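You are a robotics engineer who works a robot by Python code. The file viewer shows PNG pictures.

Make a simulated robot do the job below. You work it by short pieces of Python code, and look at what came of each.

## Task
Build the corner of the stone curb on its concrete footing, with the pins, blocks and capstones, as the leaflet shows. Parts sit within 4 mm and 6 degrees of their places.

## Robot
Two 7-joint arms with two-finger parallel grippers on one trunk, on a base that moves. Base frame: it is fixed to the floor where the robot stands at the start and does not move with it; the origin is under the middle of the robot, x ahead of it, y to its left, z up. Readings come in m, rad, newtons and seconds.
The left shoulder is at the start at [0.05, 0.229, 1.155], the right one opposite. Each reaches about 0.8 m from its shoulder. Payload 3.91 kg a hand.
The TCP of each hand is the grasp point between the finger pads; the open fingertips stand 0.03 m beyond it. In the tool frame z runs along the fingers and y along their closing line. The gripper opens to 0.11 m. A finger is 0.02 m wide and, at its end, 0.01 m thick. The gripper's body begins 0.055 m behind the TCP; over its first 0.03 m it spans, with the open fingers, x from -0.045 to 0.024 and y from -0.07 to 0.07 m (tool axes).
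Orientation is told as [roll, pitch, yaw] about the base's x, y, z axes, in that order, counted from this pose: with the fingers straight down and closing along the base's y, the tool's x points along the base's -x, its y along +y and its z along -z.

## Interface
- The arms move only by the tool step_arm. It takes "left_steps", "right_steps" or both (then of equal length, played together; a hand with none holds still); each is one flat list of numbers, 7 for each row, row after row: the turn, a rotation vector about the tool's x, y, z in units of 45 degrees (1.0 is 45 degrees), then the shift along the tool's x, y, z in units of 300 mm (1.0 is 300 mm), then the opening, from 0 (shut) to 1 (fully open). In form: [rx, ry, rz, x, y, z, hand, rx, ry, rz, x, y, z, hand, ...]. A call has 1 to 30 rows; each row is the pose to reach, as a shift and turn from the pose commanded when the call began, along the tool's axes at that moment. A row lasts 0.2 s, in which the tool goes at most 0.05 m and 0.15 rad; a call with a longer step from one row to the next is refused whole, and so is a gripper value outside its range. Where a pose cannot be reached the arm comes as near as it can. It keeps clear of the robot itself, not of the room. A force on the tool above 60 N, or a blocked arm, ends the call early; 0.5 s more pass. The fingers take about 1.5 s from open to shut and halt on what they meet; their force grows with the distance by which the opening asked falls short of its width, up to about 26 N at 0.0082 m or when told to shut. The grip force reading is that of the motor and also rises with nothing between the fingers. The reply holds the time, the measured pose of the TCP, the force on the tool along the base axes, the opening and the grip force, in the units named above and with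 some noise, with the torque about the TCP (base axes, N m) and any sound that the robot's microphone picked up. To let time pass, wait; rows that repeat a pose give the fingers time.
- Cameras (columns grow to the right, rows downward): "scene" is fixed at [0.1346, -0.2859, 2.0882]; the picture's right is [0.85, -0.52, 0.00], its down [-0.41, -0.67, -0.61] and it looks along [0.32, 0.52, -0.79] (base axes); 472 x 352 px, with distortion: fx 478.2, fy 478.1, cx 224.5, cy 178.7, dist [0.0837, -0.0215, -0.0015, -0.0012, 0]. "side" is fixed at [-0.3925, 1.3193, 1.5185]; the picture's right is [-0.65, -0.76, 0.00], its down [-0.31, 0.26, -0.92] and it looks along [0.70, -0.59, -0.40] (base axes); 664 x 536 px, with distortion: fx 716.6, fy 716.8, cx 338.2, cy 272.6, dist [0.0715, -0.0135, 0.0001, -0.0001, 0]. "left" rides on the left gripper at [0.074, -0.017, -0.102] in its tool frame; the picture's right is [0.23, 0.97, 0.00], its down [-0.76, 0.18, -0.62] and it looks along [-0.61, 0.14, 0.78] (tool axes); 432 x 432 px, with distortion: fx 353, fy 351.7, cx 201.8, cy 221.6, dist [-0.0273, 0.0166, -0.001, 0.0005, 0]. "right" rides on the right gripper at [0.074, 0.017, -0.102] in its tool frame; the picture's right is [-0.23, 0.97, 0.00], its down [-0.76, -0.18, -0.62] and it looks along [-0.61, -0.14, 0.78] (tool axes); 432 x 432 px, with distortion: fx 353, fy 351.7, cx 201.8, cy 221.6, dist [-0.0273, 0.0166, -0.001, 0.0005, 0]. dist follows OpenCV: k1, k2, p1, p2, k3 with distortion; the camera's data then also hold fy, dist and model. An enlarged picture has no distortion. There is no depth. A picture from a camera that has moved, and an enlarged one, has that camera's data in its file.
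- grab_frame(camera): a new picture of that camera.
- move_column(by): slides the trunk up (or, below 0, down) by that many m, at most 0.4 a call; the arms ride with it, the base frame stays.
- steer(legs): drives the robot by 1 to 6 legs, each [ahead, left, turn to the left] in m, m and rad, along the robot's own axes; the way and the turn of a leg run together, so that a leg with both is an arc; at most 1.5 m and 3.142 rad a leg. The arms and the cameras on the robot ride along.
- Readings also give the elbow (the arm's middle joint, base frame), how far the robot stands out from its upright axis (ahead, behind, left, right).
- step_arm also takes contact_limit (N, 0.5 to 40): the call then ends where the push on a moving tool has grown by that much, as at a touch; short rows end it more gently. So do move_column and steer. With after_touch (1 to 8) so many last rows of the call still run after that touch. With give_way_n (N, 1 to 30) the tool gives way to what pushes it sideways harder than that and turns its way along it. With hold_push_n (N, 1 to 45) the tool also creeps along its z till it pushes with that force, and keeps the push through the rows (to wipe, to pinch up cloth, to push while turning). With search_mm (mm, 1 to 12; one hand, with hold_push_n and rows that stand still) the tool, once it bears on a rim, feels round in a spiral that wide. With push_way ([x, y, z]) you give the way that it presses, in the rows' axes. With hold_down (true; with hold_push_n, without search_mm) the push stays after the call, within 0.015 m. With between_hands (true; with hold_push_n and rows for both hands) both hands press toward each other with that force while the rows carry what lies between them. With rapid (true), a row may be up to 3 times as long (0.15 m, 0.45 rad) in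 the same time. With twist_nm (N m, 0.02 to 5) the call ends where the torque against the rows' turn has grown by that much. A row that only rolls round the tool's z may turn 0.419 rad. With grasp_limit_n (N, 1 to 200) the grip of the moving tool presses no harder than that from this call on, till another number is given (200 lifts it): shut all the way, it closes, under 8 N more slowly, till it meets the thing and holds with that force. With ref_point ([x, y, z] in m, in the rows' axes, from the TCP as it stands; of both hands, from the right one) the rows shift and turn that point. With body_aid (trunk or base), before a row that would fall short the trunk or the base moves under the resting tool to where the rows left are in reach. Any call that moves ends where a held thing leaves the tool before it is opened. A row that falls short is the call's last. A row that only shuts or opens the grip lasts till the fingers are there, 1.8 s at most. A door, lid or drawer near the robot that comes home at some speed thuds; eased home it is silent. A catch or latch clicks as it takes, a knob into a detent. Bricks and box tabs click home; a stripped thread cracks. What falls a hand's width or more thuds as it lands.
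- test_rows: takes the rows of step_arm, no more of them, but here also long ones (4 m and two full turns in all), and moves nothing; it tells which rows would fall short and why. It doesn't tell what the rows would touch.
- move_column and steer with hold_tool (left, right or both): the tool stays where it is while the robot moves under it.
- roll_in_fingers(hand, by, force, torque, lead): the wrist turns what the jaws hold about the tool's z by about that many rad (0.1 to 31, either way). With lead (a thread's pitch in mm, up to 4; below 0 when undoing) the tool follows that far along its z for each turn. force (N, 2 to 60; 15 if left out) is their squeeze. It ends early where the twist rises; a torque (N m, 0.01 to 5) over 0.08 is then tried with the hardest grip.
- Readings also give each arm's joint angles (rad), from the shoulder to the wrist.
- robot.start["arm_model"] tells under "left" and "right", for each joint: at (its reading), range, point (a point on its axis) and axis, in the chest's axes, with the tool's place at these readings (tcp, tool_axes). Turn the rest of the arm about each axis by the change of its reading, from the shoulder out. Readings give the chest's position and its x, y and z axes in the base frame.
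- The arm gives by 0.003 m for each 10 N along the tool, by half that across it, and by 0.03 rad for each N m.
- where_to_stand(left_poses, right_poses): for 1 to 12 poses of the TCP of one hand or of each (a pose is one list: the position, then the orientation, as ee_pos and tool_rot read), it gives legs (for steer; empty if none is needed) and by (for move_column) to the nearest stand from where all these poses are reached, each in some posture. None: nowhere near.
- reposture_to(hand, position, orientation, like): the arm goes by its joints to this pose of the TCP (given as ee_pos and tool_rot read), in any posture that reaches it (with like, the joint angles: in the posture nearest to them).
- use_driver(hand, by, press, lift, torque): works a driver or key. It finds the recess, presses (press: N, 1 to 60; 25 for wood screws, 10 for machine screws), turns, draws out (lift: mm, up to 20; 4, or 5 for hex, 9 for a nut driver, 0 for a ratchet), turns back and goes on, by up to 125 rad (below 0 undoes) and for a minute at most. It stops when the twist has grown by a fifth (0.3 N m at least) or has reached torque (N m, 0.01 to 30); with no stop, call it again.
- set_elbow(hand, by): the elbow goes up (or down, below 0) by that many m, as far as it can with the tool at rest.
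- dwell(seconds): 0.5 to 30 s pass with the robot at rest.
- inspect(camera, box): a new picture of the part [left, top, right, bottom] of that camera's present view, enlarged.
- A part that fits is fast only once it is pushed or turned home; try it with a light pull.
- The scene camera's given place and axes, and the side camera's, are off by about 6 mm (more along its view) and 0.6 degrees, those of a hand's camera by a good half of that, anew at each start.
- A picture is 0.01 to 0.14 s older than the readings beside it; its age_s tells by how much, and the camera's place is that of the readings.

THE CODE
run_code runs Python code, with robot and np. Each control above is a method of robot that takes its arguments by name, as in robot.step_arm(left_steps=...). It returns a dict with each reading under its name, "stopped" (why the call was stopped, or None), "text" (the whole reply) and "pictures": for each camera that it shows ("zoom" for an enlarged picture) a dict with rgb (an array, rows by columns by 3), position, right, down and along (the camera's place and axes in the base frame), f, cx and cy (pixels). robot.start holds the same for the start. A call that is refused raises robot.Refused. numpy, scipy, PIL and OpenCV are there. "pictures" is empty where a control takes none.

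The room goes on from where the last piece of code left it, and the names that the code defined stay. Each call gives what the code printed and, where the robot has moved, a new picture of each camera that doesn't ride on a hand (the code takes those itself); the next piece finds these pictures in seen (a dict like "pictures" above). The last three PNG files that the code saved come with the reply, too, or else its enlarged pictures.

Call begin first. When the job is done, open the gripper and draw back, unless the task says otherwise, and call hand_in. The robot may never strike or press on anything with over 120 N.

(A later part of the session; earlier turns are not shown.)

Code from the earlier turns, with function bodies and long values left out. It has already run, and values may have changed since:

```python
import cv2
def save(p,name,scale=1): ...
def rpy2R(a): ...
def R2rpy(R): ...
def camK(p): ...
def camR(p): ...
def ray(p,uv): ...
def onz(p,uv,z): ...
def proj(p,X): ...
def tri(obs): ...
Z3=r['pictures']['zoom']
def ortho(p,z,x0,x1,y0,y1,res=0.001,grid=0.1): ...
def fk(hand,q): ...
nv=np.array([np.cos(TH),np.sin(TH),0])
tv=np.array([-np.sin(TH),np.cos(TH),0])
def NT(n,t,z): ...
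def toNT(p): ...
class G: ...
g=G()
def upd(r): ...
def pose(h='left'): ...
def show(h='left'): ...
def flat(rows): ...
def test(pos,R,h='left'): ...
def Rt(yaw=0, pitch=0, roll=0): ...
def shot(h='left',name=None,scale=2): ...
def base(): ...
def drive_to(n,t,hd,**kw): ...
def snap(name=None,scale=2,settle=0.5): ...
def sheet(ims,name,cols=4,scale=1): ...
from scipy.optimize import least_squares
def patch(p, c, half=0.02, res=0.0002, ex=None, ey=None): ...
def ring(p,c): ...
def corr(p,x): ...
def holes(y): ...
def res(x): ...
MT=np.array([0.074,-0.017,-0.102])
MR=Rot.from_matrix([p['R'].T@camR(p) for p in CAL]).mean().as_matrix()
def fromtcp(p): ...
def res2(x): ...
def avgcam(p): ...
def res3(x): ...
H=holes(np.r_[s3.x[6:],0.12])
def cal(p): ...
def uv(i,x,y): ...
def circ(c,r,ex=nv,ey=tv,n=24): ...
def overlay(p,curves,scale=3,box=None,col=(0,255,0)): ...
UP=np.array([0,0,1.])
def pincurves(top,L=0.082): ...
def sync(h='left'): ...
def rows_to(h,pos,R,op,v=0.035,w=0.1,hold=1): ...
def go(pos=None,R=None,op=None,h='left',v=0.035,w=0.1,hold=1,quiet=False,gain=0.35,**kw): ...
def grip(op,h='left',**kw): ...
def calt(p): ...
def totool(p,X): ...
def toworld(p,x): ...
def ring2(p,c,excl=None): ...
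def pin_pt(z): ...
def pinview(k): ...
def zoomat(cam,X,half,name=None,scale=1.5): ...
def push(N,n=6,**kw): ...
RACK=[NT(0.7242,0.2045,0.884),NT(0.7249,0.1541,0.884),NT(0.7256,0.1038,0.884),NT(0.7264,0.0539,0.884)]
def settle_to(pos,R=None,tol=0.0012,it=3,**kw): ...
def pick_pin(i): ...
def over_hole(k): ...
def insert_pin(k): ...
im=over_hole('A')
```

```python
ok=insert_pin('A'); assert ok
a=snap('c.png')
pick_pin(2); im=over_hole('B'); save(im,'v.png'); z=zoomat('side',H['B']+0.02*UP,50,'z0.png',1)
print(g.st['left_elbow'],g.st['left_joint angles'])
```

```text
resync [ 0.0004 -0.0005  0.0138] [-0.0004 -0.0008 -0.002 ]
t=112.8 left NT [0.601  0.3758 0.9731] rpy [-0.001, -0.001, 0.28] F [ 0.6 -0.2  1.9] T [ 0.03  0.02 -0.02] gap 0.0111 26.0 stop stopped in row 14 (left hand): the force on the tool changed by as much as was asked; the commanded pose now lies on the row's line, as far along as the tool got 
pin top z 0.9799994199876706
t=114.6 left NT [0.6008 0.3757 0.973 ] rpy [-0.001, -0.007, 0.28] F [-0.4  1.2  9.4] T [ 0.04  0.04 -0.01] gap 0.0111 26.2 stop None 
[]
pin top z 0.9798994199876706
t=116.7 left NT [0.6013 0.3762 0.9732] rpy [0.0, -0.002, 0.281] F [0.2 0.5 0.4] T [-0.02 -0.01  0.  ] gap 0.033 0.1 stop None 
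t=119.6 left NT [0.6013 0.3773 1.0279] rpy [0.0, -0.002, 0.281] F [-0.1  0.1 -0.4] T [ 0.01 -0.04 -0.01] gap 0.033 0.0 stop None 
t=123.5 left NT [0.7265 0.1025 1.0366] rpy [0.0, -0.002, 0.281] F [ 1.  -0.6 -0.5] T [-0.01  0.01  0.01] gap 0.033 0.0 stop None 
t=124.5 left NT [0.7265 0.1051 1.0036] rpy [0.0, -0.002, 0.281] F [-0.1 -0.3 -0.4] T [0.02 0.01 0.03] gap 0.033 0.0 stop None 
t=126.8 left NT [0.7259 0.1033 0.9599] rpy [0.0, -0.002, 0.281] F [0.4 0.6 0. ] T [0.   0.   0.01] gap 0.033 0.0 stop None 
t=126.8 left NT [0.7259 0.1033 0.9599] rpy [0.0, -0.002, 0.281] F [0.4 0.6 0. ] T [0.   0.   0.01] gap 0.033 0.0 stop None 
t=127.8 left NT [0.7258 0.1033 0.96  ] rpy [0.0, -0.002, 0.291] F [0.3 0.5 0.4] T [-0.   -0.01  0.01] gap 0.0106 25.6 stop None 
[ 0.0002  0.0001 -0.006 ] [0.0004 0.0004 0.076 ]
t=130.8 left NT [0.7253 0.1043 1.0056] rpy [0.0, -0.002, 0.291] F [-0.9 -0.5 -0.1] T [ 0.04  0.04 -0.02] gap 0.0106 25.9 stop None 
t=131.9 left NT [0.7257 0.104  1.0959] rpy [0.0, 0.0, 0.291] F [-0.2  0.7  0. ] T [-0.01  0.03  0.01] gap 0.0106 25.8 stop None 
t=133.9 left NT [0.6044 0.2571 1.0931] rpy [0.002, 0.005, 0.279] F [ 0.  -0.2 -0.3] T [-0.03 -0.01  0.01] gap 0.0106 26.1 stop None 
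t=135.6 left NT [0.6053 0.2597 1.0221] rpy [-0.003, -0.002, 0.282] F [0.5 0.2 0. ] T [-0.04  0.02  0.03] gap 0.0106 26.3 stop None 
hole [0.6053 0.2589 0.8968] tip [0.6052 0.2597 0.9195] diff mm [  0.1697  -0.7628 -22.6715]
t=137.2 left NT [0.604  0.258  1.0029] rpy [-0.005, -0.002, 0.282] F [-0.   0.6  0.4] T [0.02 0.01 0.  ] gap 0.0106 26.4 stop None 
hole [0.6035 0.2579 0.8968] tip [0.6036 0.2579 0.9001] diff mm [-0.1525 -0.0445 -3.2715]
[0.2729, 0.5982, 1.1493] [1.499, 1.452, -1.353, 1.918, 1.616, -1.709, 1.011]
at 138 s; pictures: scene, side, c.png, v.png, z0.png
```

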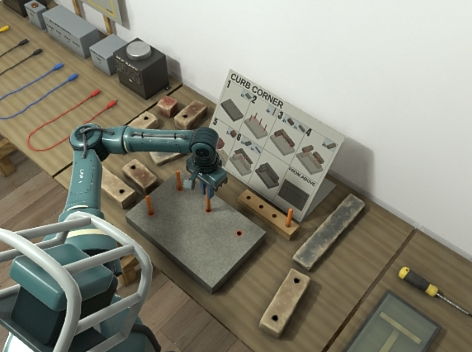

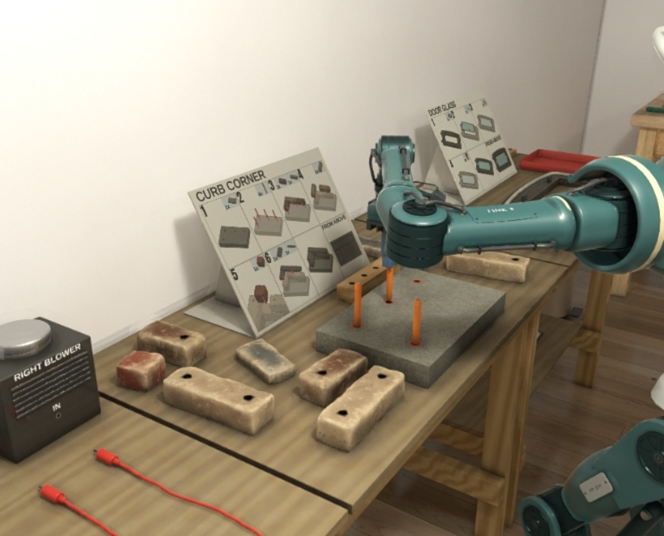

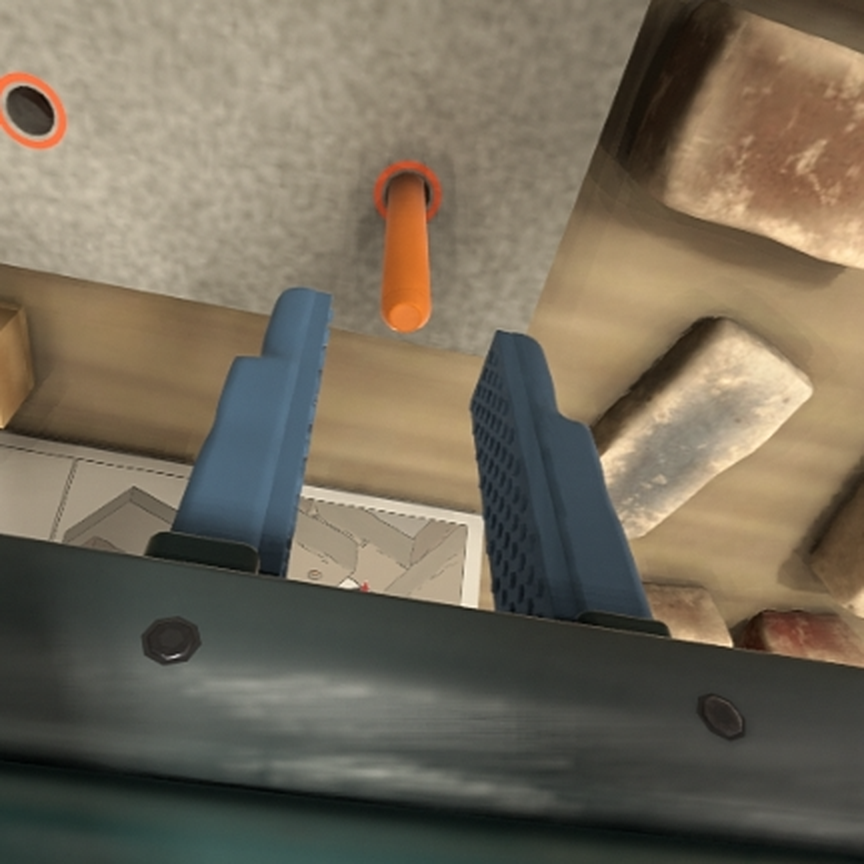

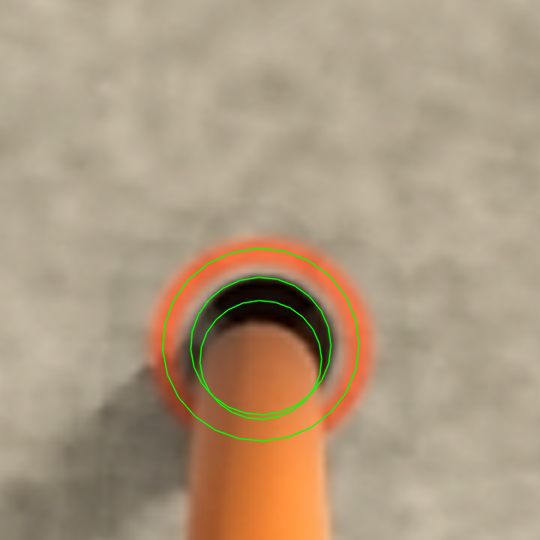

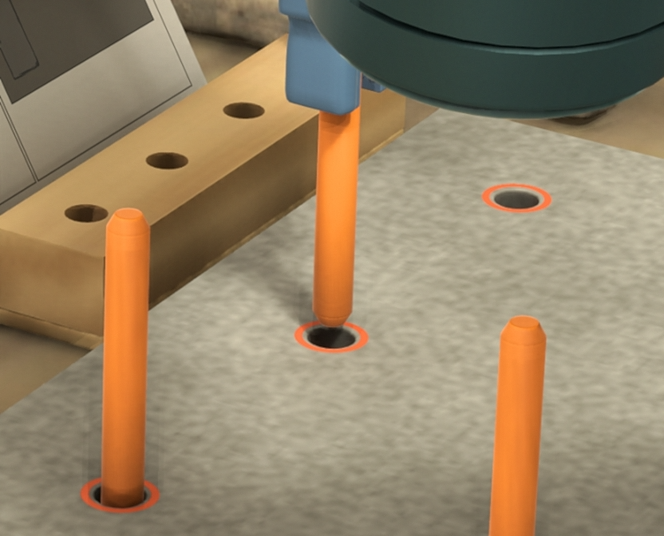

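```python
ok=insert_pin('B'); assert ok
def elbow_up(zmin=1.25):
    e=g.st['left_elbow'][2]
    if e<zmin-0.02:
        r=upd(robot.set_elbow(hand='left',by=float(zmin-e))); print('elbow',r['left_elbow'],r['left_joint angles'],r['stopped']); sync()
go(g.cmd['left'][0]+0.03*UP); elbow_up(1.28)
print(test(np.r_[RACK[3][:2],0.96],Rt(0)))
pick_pin(3); im=over_hole('C'); save(im,'v.png'); z=zoomat('side',H['C']+0.02*UP,50,'z0.png',1)
print(g.st['left_elbow'],g.st['left_joint angles'])
```

```text
resync [0.0004 0.0004 0.015 ] [-0.001  -0.0037 -0.0007]
t=141.1 left NT [0.6051 0.2581 0.9743] rpy [-0.003, -0.004, 0.282] F [-0.   2.   0.5] T [0.03 0.   0.  ] gap 0.0106 25.9 stop stopped in row 14 (left hand): the force on the tool changed by as much as was asked; the commanded pose now lies on the row's line, as far along as the tool got 
pin top z 0.9803004328472777
t=142.9 left NT [0.6049 0.258  0.9742] rpy [-0.003, -0.002, 0.279] F [-0.2  1.1 10.9] T [0.12 0.02 0.01] gap 0.0106 26.1 stop None 
[]
pin top z 0.9802004328472776
t=144.2 left NT [0.6056 0.2573 0.9733] rpy [-0.005, 0.001, 0.281] F [0.2 0.2 0.3] T [0.02 0.   0.02] gap 0.0329 0.1 stop None 
t=147.2 left NT [0.6041 0.2571 1.03  ] rpy [-0.005, 0.001, 0.281] F [ 0.3 -0.9 -0.2] T [-0.02  0.02 -0.01] gap 0.0329 0.1 stop None 
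t=148.0 left NT [0.6023 0.2578 1.0602] rpy [-0.005, 0.001, 0.28] F [ 0.  -0.6  0.6] T [-0.03 -0.02 -0.03] gap 0.0329 0.1 stop None 
elbow [0.2676, 0.5934, 1.2202] [2.677, 1.333, -2.506, 1.88, 1.826, -1.651, 0.986] None
every row is in reach
t=152.4 left NT [0.7273 0.0523 1.0403] rpy [0.005, -0.002, 0.279] F [-0.2 -0.  -0.4] T [ 0.01  0.03 -0.02] gap 0.0329 0.0 stop None 
t=153.9 left NT [0.7294 0.0536 1.0044] rpy [0.004, -0.002, 0.29] F [ 0.5 -0.1  0.4] T [0.03 0.02 0.02] gap 0.0329 0.0 stop None 
t=156.2 left NT [0.7288 0.0547 0.959 ] rpy [0.003, 0.0, 0.288] F [ 0.1  0.2 -0.4] T [-0.03 -0.    0.03] gap 0.0329 0.0 stop None 
t=156.9 left NT [0.7258 0.0547 0.9592] rpy [0.004, -0.002, 0.281] F [ 1.  -0.3 -0.6] T [-0.   -0.01 -0.04] gap 0.0329 0.0 stop None 
t=157.9 left NT [0.7258 0.0545 0.9593] rpy [0.004, -0.002, 0.279] F [-0.9  0.6  0.3] T [-0.01 -0.05 -0.02] gap 0.0108 26.0 stop None 
[-0.0006  0.0001 -0.0067] [-0.0005  0.0004  0.0753]
t=160.8 left NT [0.7267 0.0523 1.0067] rpy [0.003, -0.003, 0.282] F [-0.7  0.4 -0.7] T [ 0.   -0.03 -0.02] gap 0.0108 26.5 stop None 
t=162.1 left NT [0.726  0.0538 1.0922] rpy [0.004, -0.001, 0.278] F [-0.7  0.  -0.7] T [-0.   -0.04 -0.02] gap 0.0108 25.2 stop None 
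t=164.1 left NT [0.6042 0.139  1.0945] rpy [-0.005, 0.002, 0.286] F [0.3 0.5 0.4] T [ 0.01  0.02 -0.04] gap 0.0108 26.0 stop None 
t=165.7 left NT [0.6019 0.1359 1.0208] rpy [-0.005, 0.002, 0.286] F [-0.4 -0.9 -0.7] T [-0.    0.03 -0.01] gap 0.0108 26.0 stop None 
hole [0.6035 0.1367 0.8968] tip [0.602  0.1359 0.9179] diff mm [  1.5046   0.7504 -21.0715]
t=167.2 left NT [0.604  0.1372 1.0072] rpy [-0.005, 0.002, 0.286] F [-0.  -0.8 -0.1] T [-0.01 -0.02  0.02] gap 0.0108 25.7 stop None 
hole [0.6048 0.1372 0.8968] tip [0.604  0.1371 0.9043] diff mm [ 0.7613  0.0867 -7.4715]
t=168.2 left NT [0.6048 0.138  1.0071] rpy [-0.005, 0.002, 0.286] F [-1.5 -0.4 -0.5] T [ 0.03 -0.01  0.03] gap 0.0108 25.8 stop None 
hole [0.6056 0.1387 0.8968] tip [0.6051 0.138  0.9042] diff mm [ 0.4615  0.7151 -7.3715]
t=169.2 left NT [0.6052 0.139  1.0069] rpy [-0.005, 0.002, 0.286] F [ 1.1  0.1 -0.1] T [0.02 0.03 0.01] gap 0.0108 26.3 stop None 
hole [0.6051 0.1392 0.8968] tip [0.6054 0.139  0.9038] diff mm [-0.2499  0.1344 -6.9715]
[0.349, 0.5316, 1.2348] [2.133, 1.042, -2.149, 1.82, 1.82, -1.428, 1.229]
at 170 s; pictures: scene, side, v.png, z0.png
```

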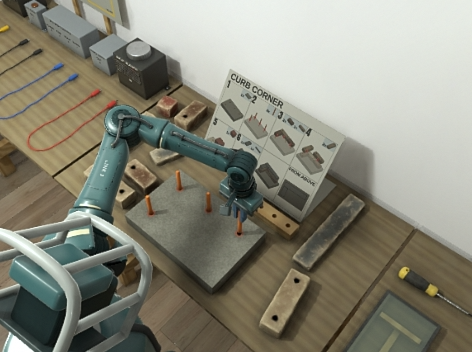

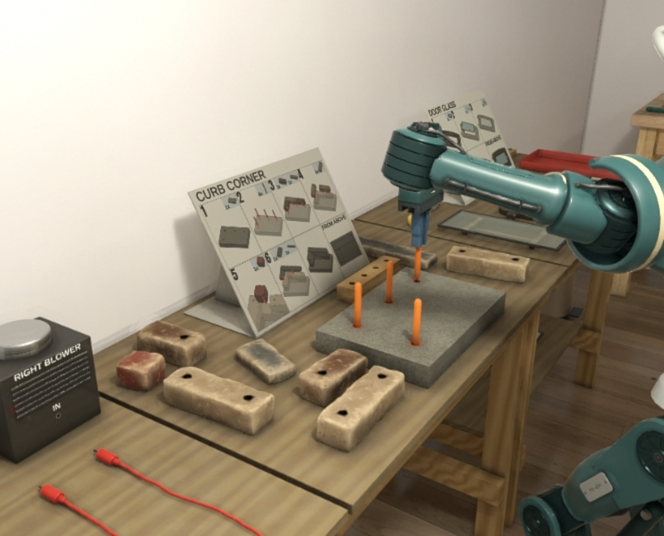

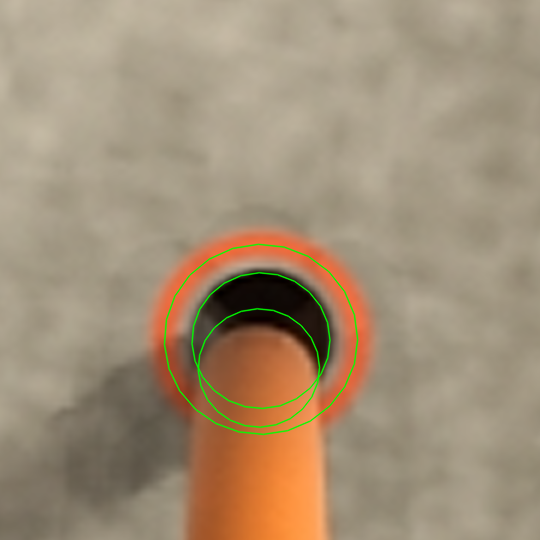

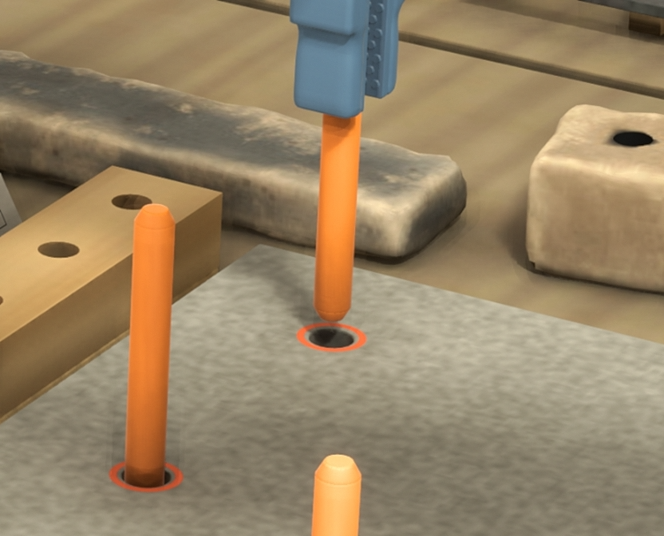

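```python
ok=insert_pin('C'); assert ok
go(g.cmd['left'][0]+0.04*UP,op=1.0)
W=[]
for n,t,z,yw,pt in [(0.52,-0.03,1.06,0,-0.15),(0.52,0.02,1.06,-1.0,0)]:
    tx=test(NT(n,t,z),Rt(yw,pt))
    if 'every row' not in tx: print(n,t,z,yw,tx); continue
    go(NT(n,t,z),Rt(yw,pt)); W.append(snap())
sheet(W,'v.png',2,2)
print(g.st['left_elbow'],g.st['left_joint angles'])
```

```text
resync [ 0.0012 -0.0007  0.013 ] [-0.0035  0.0003  0.002 ]
t=173.1 left NT [0.6068 0.1373 0.9734] rpy [-0.005, 0.002, 0.286] F [0.7 0.1 0.3] T [0.01 0.03 0.03] gap 0.0108 26.4 stop stopped in row 14 (left hand): the force on the tool changed by as much as was asked; the commanded pose now lies on the row's line, as far along as the tool got 
pin top z 0.9801010978057031
t=174.9 left NT [0.6065 0.1369 0.9734] rpy [-0.001, -0.003, 0.289] F [ 0.2  1.5 10.5] T [0.14 0.04 0.01] gap 0.0108 26.0 stop None 
[]
pin top z 0.9801010978057031
t=176.3 left NT [0.6054 0.1387 0.9729] rpy [-0.003, 0.002, 0.288] F [0.7 0.3 0.4] T [ 0.   -0.02 -0.02] gap 0.0329 0.0 stop None 
t=179.2 left NT [0.6069 0.1399 1.0317] rpy [-0.003, 0.002, 0.288] F [-0.2  0.1 -0.2] T [-0.03 -0.02 -0.03] gap 0.0329 0.1 stop None 
t=180.3 left NT [0.6055 0.1379 1.0694] rpy [0.001, 0.007, 0.282] F [-0.3 -0.5 -0.5] T [-0.01 -0.02  0.04] gap 0.101 0.6 stop None 
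t=182.5 left NT [ 0.5173 -0.0287  1.0556] rpy [0.001, 0.145, 0.279] F [ 0.1  0.3 -0.4] T [-0.02  0.01  0.04] gap 0.1096 0.2 stop None 
t=186.1 left NT [0.5196 0.0193 1.0583] rpy [0.002, 0.001, -0.72] F [ 0.4 -0.   0.2] T [0.01 0.05 0.  ] gap 0.1096 0.1 stop None 
[0.3997, 0.448, 1.26] [2.059, 0.728, -1.874, 1.852, 1.925, -1.508, 0.6]
at 187 s; pictures: scene, side, v.png
```

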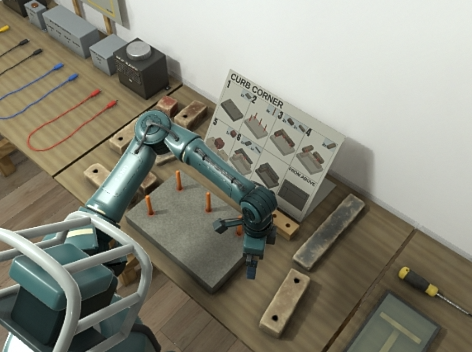

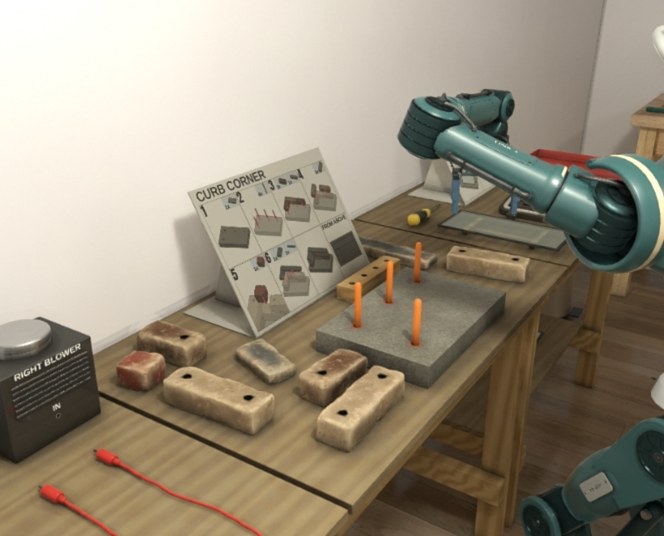

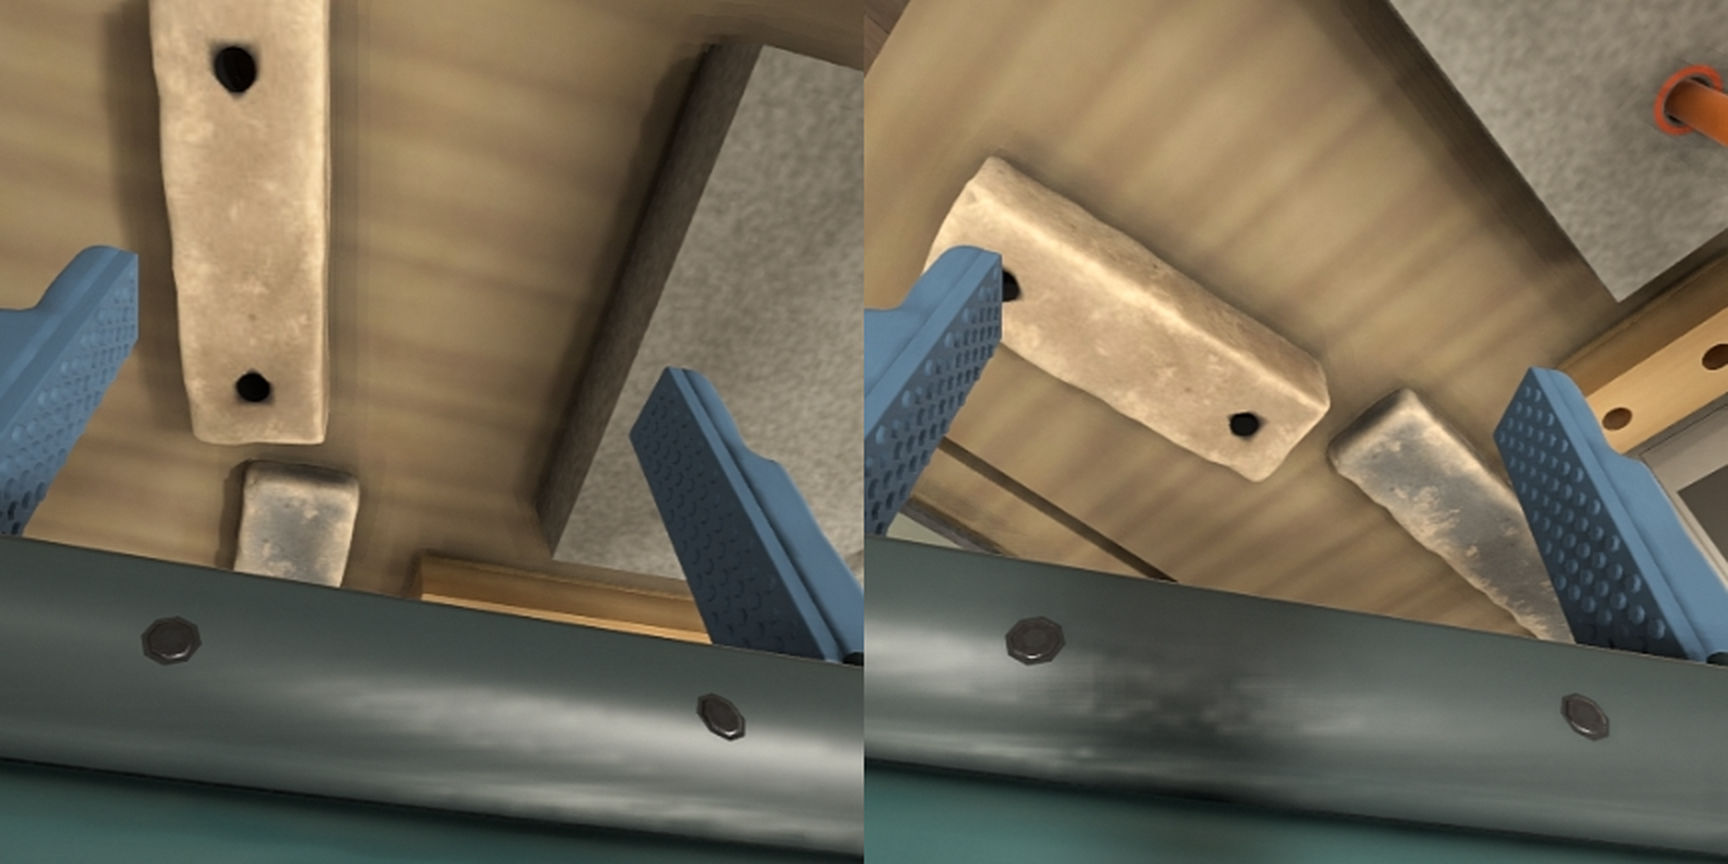

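```python
def darkhole(p,c,half=0.016,thr=0.42):
    im,Pw=patch(p,c,half)
    gr=im.astype(float).mean(2); bg=np.percentile(gr,70); lo=gr.min()
    m=(gr<lo+thr*(bg-lo)).astype(np.uint8)
    n,lab,stats,cen=cv2.connectedComponentsWithStats(m)
    best=None
    for k in range(1,n):
        if stats[k,4]<1200: continue
        X=Pw[lab==k].mean(0); dd=np.linalg.norm(X-c)
        if best is None or dd<best[0]: best=(dd,X,np.sqrt(stats[k,4]/np.pi)*0.0002)
    return best[1],best[2]
go(NT(0.46,-0.07,1.05),Rt(0.15,0)); W.append(snap())
go(NT(0.52,-0.14,1.05),Rt(1.2,0)); W.append(snap())
Wc=[cal(p) for p in W]
h1=onz(Wc[0],(118,34),0.897); h2=onz(Wc[0],(126.5,193),0.897)
for hh,idx in ((h1,(0,2,3)),(h2,(0,1,2,3))):
    ob=[]
    for i in idx:
        try:
            X,r_=darkhole(Wc[i],hh); print(i,toNT(X),r_); 
            if 0.006<r_<0.009: ob.append((Wc[i],proj(Wc[i],X)))
        except Exception as e: print(i,e)
    X,e=tri(ob); print('->',toNT(X),e)
sheet([patch(p,(h1+h2)/2,(0.12,0.07),0.0003)[0] for p in Wc],'v.png',4)
```

```text
t=189.8 left NT [ 0.461  -0.0698  1.0505] rpy [0.005, -0.001, 0.434] F [ 0.1  0.3 -0.8] T [0.01 0.03 0.01] gap 0.1096 0.1 stop None 
t=193.2 left NT [ 0.5214 -0.1418  1.0488] rpy [-0.004, -0.001, 1.483] F [-0.5  0.3 -0.8] T [-0.02 -0.    0.  ] gap 0.1096 0.0 stop None 
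0 [ 0.4777 -0.092   0.897 ] 0.007328386179571132
2 [ 0.4787 -0.0924  0.897 ] 0.007292682344898052
3 [ 0.4794 -0.094   0.897 ] 0.007266446443769279
-> [ 0.4788 -0.0925  0.8947] [array([-0.3,  1.5]), array([ 0.1, -1. ]), array([0.4, 0.3])]
0 [ 0.5958 -0.0714  0.897 ] 0.007254170551062629
1 [ 0.5967 -0.0705  0.897 ] 0.0071356043467921595
2 [ 0.5967 -0.0717  0.897 ] 0.007087263226366168
3 [ 0.5977 -0.0734  0.897 ] 0.007151645440876631
-> [ 0.5981 -0.0718  0.8944] [array([-0.3,  1. ]), array([0.2, 0. ]), array([-0.1, -0.6]), array([0.7, 0.1])]
at 194 s; pictures: scene, side, v.png
```

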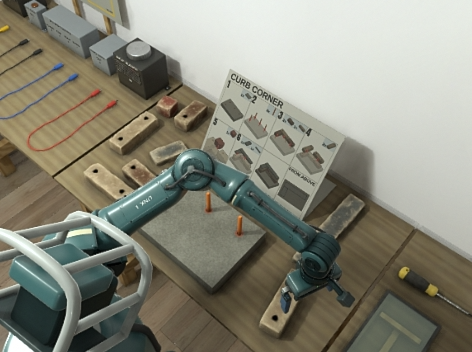

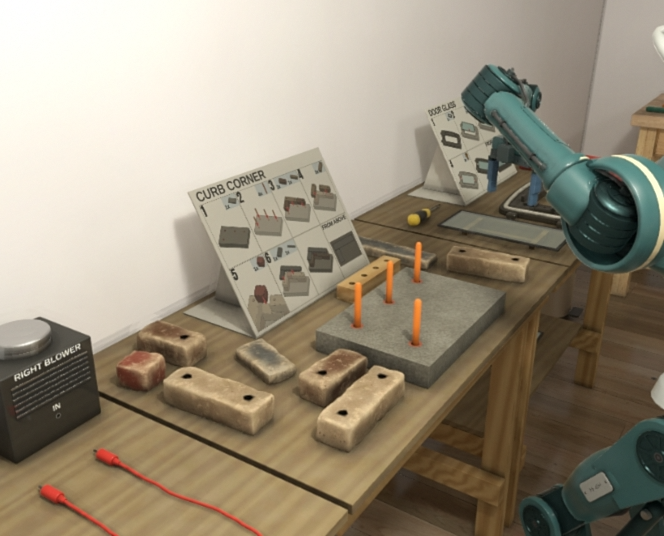

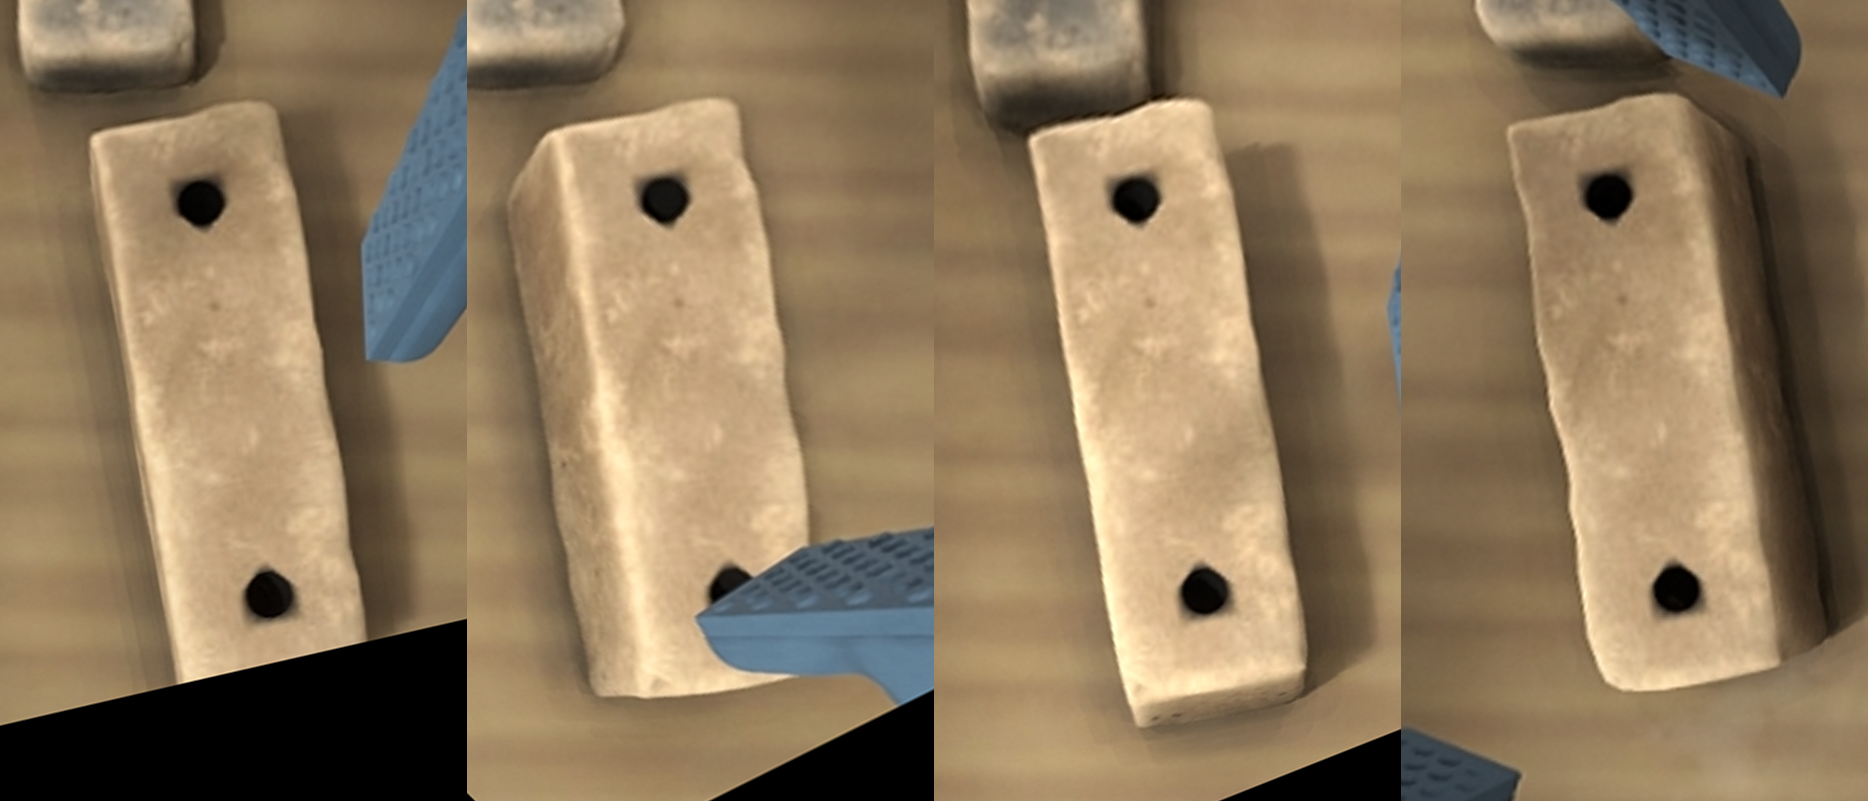

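```python
class Blk: pass
def yaw_of(d): return np.arctan2(d@tv,d@nv)
L3=[NT(0.4786,-0.0925,0.8955),NT(0.5970,-0.0718,0.8955)]
ax=(L3[1]-L3[0]);ax/=np.linalg.norm(ax); yw=yaw_of(ax); gp=(L3[0]+L3[1])/2-0.005*ax; gp[2]=0.894
print(test(gp,Rt(yw)))
go(gp+0.13*UP,Rt(yw),op=0.85)
pre=snap()
go(gp+0.045*UP,Rt(yw),v=0.02)
go(gp,Rt(yw),v=0.008,contact_limit=6)
settle_to(gp)
a=snap()
sheet([overlay(cal(p),[circ(h,0.0072) for h in L3],2) for p in (pre,a)],'v.png',2)
print(g.st['left_elbow'],g.st['left_joint angles'])
```

```text
every row is in reach
t=196.8 left NT [ 0.5334 -0.0824  1.0232] rpy [0.001, 0.003, 0.454] F [-0.5 -0.2  0.1] T [0.02 0.   0.  ] gap 0.0936 0.0 stop None 
t=199.2 left NT [ 0.5338 -0.0831  0.9408] rpy [0.001, 0.003, 0.454] F [-0.8  0.7  0.1] T [0.04 0.01 0.01] gap 0.0936 0.1 stop None 
t=201.6 left NT [ 0.5337 -0.0843  0.8935] rpy [0.001, 0.003, 0.454] F [-0.   0.3  0. ] T [0.01 0.01 0.01] gap 0.0936 0.1 stop None 
t=202.4 left NT [ 0.5328 -0.0826  0.8937] rpy [0.001, 0.003, 0.454] F [-0.4 -0.7  0.8] T [ 0.   -0.03 -0.02] gap 0.0936 0.0 stop None 
[0.4444, 0.3263, 1.2102] [1.805, 0.337, -2.126, 1.508, 1.85, -1.122, 1.759]
at 203 s; pictures: scene, side, v.png
```

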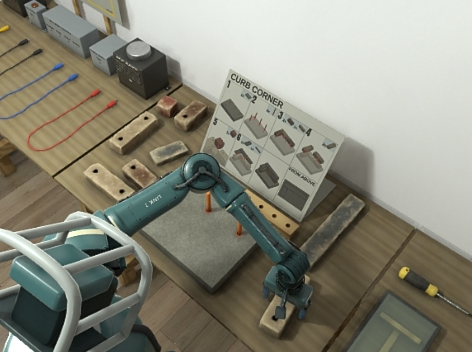

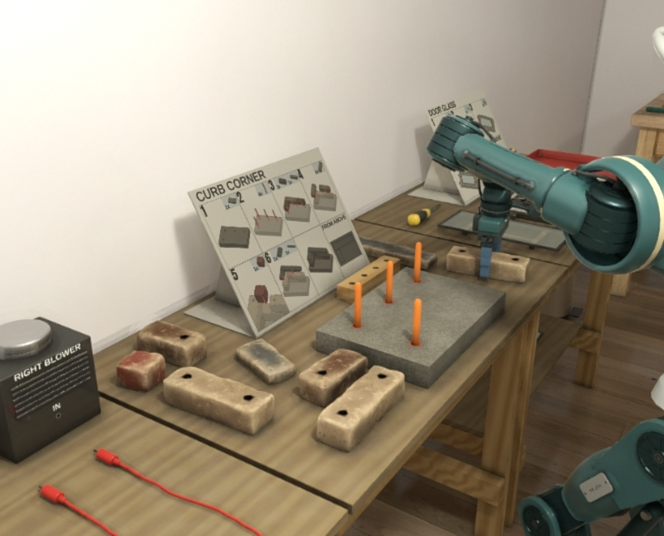

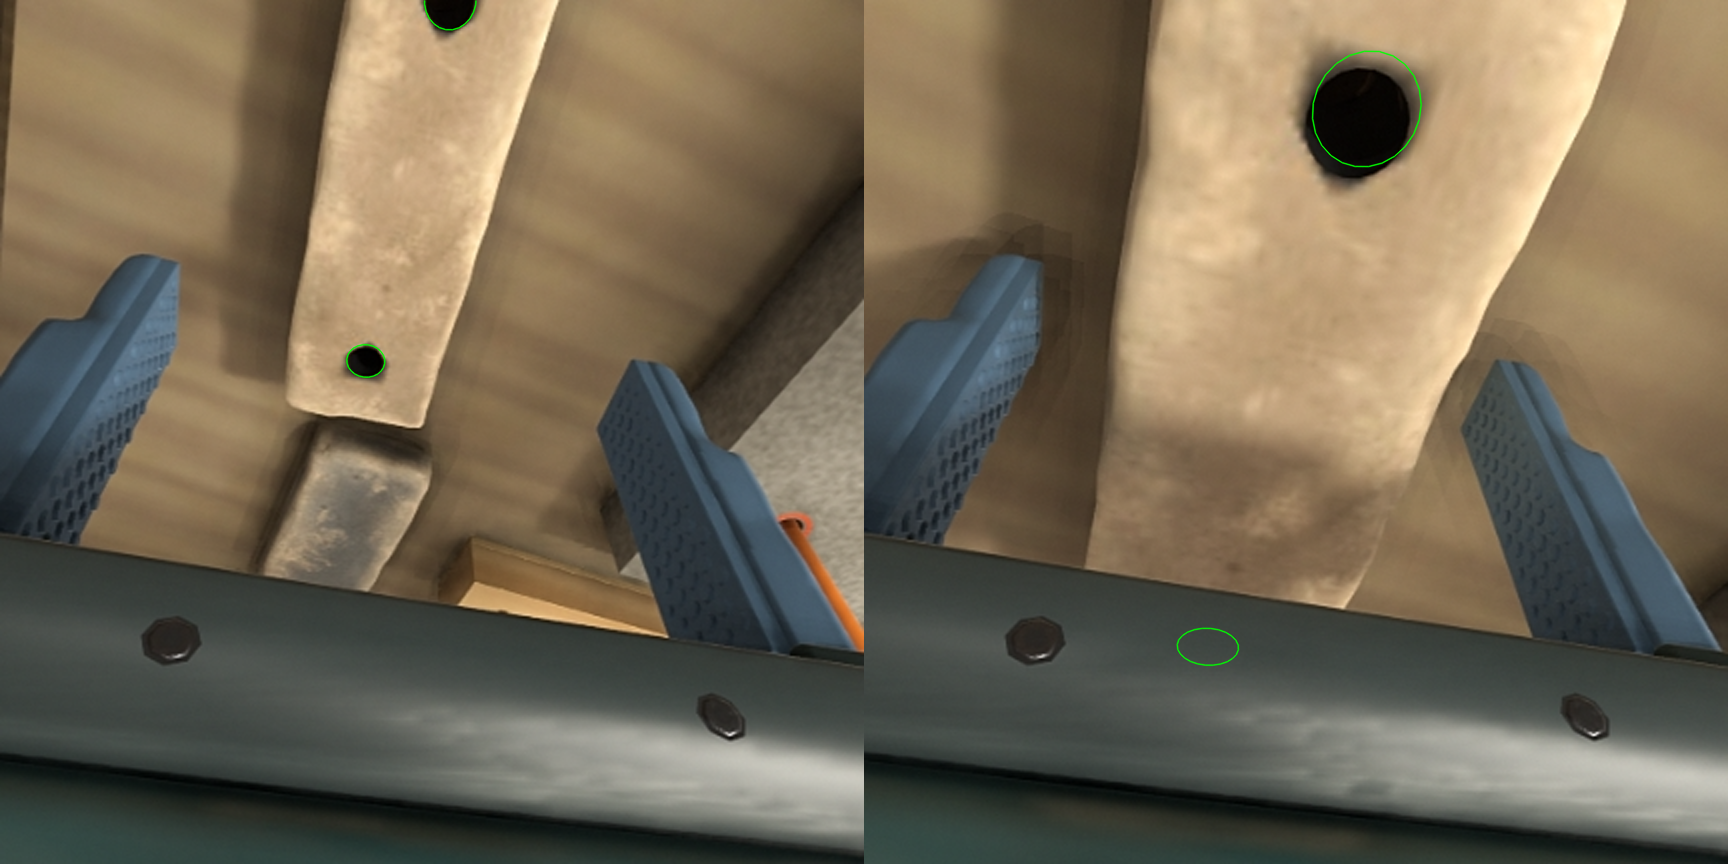

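```python
grip(0); b=snap(); show()
go(g.cmd['left'][0]+0.02*UP,v=0.005,gain=0)
c=snap(settle=1.0); show(); print(g.st['left_mean force'])
sheet([a,b,c],'v.png',3,1.5)
z=zoomat('side',gp,60,'z0.png',1.3)
```

```text
t=204.1 left NT [ 0.5328 -0.0831  0.8936] rpy [0.001, 0.003, 0.454] F [0.1 0.8 0.5] T [-0.27  0.05 -0.03] gap 0.0586 25.7 stop None 
t=204.6 left NT [ 0.5327 -0.083   0.8936] rpy [-0.001, 0.003, 0.454] F [ 0.3 -1.6  1. ] T [ 0.27 -0.06 -0.02] gap 0.0586 25.8 stop None 
t=206.3 left NT [ 0.5331 -0.0818  0.9135] rpy [-0.001, -0.003, 0.455] F [ 0.1 -0.7 -8.7] T [-0.01  0.03  0.01] gap 0.0586 26.0 stop None 
t=207.3 left NT [ 0.5328 -0.0803  0.913 ] rpy [-0.001, -0.003, 0.455] F [ -0.3  -0.3 -10.1] T [-0.    0.09  0.  ] gap 0.0586 26.2 stop None 
[-0.23, -0.1, -10.14]
at 207 s; pictures: scene, side, v.png, z0.png
```

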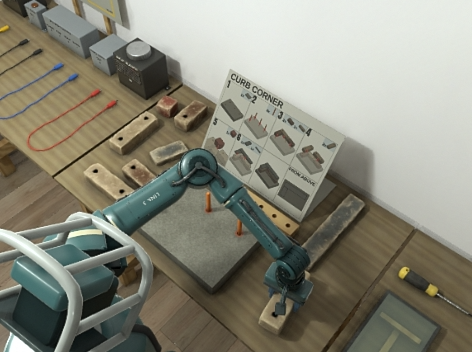

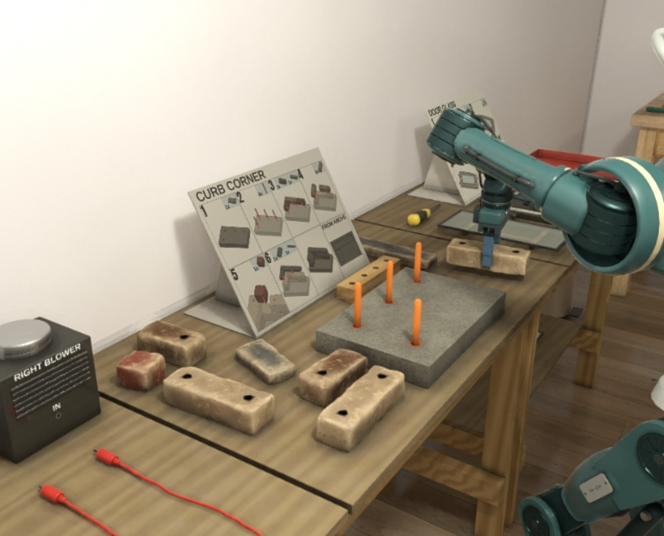

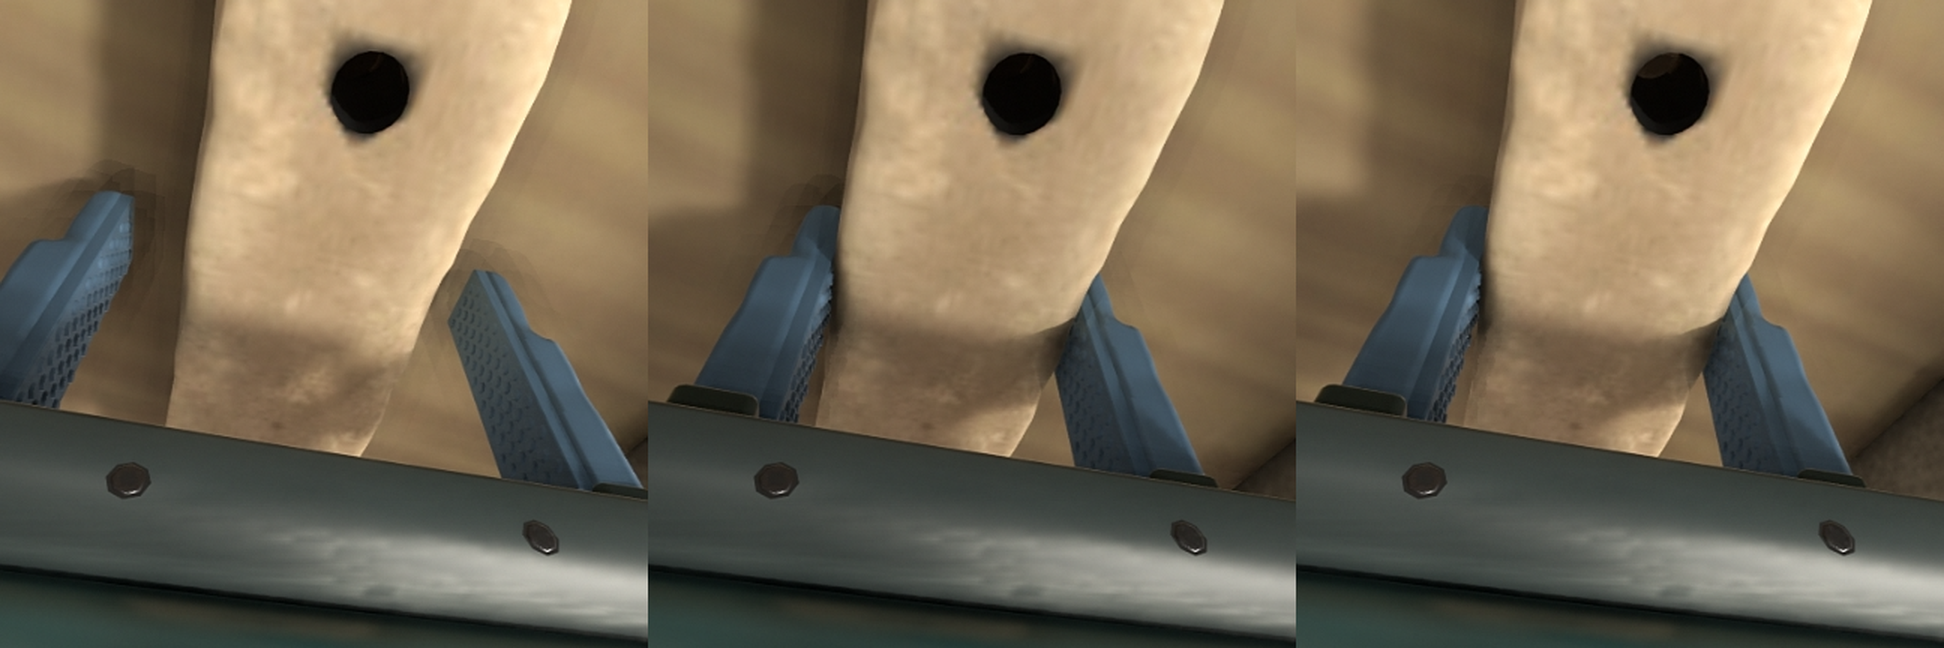

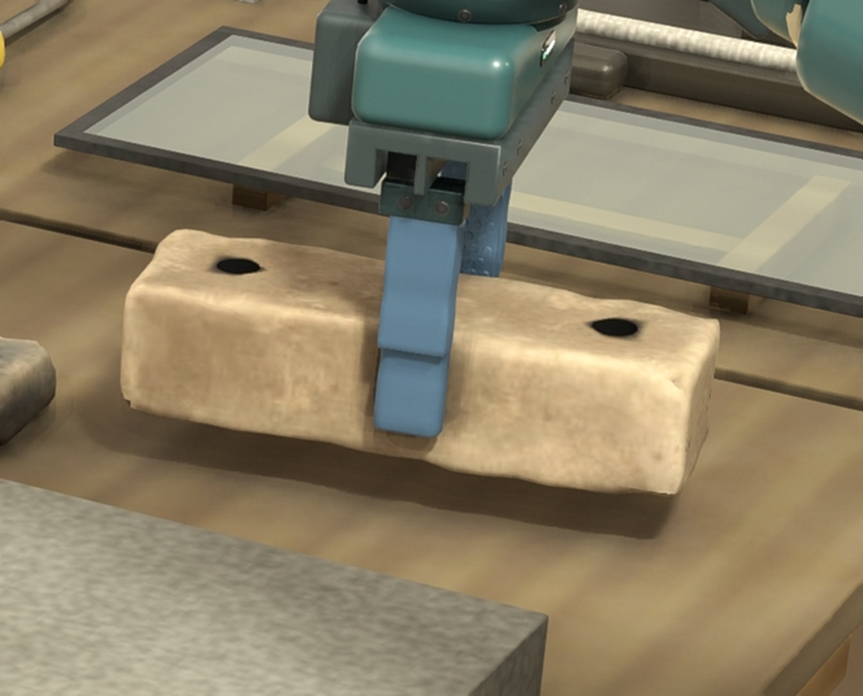

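```python
def toolcam(p):
    q=dict(p); q['position']=MT.copy(); q['right'],q['down'],q['along']=MR.T; return corr(q,g.cx)
EX=np.array([-1.,0,0]); EY=np.array([0,1.,0])
def tpatch(p,z,half=(0.07,0.04),res=0.0002,c=(0,0)): return patch(toolcam(p),np.array([c[0],c[1],z]),half,res,EX,EY)
def hole_in_tool(p,guess):
    im,Pw=tpatch(p,guess[2],0.016,0.0001,guess[:2])
    gr=im.astype(float).mean(2); valid=im.sum(2)>0
    m=((gr<45)).astype(np.uint8); m=cv2.morphologyEx(m,cv2.MORPH_CLOSE,np.ones((9,9)))
    cs,_=cv2.findContours(m,cv2.RETR_EXTERNAL,cv2.CHAIN_APPROX_NONE); cc=max(cs,key=cv2.contourArea)[:,0]
    pts=Pw[cc[:,1],cc[:,0]][:,:2]
    s=least_squares(lambda x:np.linalg.norm(pts-x[:2],axis=1)-x[2],[*pts.mean(0),0.007],loss='cauchy',f_scale=0.0002)
    return np.r_[s.x[:2],guess[2]],s.x[2]
def track(pa,pb,z,xr=(-0.03,0.066),yh=0.022):
    A,Pw=tpatch(pa,z); B,_=tpatch(pb,z)
    def hp(i):
        f=np.log(cv2.cvtColor(i,cv2.COLOR_RGB2GRAY).astype(np.float32)+20); f=cv2.GaussianBlur(f,(0,0),2)-cv2.GaussianBlur(f,(0,0),10); return np.clip(f,-0.05,0.05)
    A_,B_=hp(A),hp(B); M=((Pw[...,0]>xr[0])&(Pw[...,0]<xr[1])&(abs(Pw[...,1])<yh)).astype(np.uint8)
    sh,_=cv2.phaseCorrelate(A_*M,B_*M)
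    Wm=np.array([[1,0,sh[0]],[0,1,sh[1]]],np.float32)
    cc,Wm=cv2.findTransformECC(A_,B_,Wm,cv2.MOTION_EUCLIDEAN,(3,100,1e-6),M,1)
    def f(x):
        ij=np.array([(0.04-x[1])/0.0002,(x[0]+0.07)/0.0002,1]); o=Wm@ij
        return np.array([o[1]*0.0002-0.07,0.04-o[0]*0.0002,x[2]])
    return f,cc,np.arctan2(Wm[1,0],Wm[0,0])
hs=[totool(a,h) for h in L3]; print(hs)
for p in (a,b,c): print(hole_in_tool(p,hs[0]))
f,cc,ang=track(a,c,hs[0][2]); print(cc,ang,f(hs[0]),f(hs[1]))
# fixed camera calibration
zs=zoomat('scene',H['B']+0.04*tv,75); save(zs,'z0.png',2)
print([proj(Z3,H[k])*1.4 for k in 'ABCD'])
```

```text
[array([ 0.0551, -0.0005, -0.0017]), array([-0.0651, -0.0002, -0.0021])]
(array([ 0.0537, -0.0005, -0.0017]), np.float64(0.006965178914343445))
(array([ 0.0536,  0.0002, -0.0017]), np.float64(0.007005183546704573))
(array([ 0.0536,  0.0002, -0.0017]), np.float64(0.0069656723127195525))
0.9171560202621385 0.0016633505 [ 0.0551  0.0002 -0.0017] [-0.0651  0.0003 -0.0021]
[array([166.0013, 521.965 ]), array([298.3106, 421.508 ]), array([414.4071, 333.3608]), array([409.1465, 594.5331])]
at 207 s; pictures: z0.png
```

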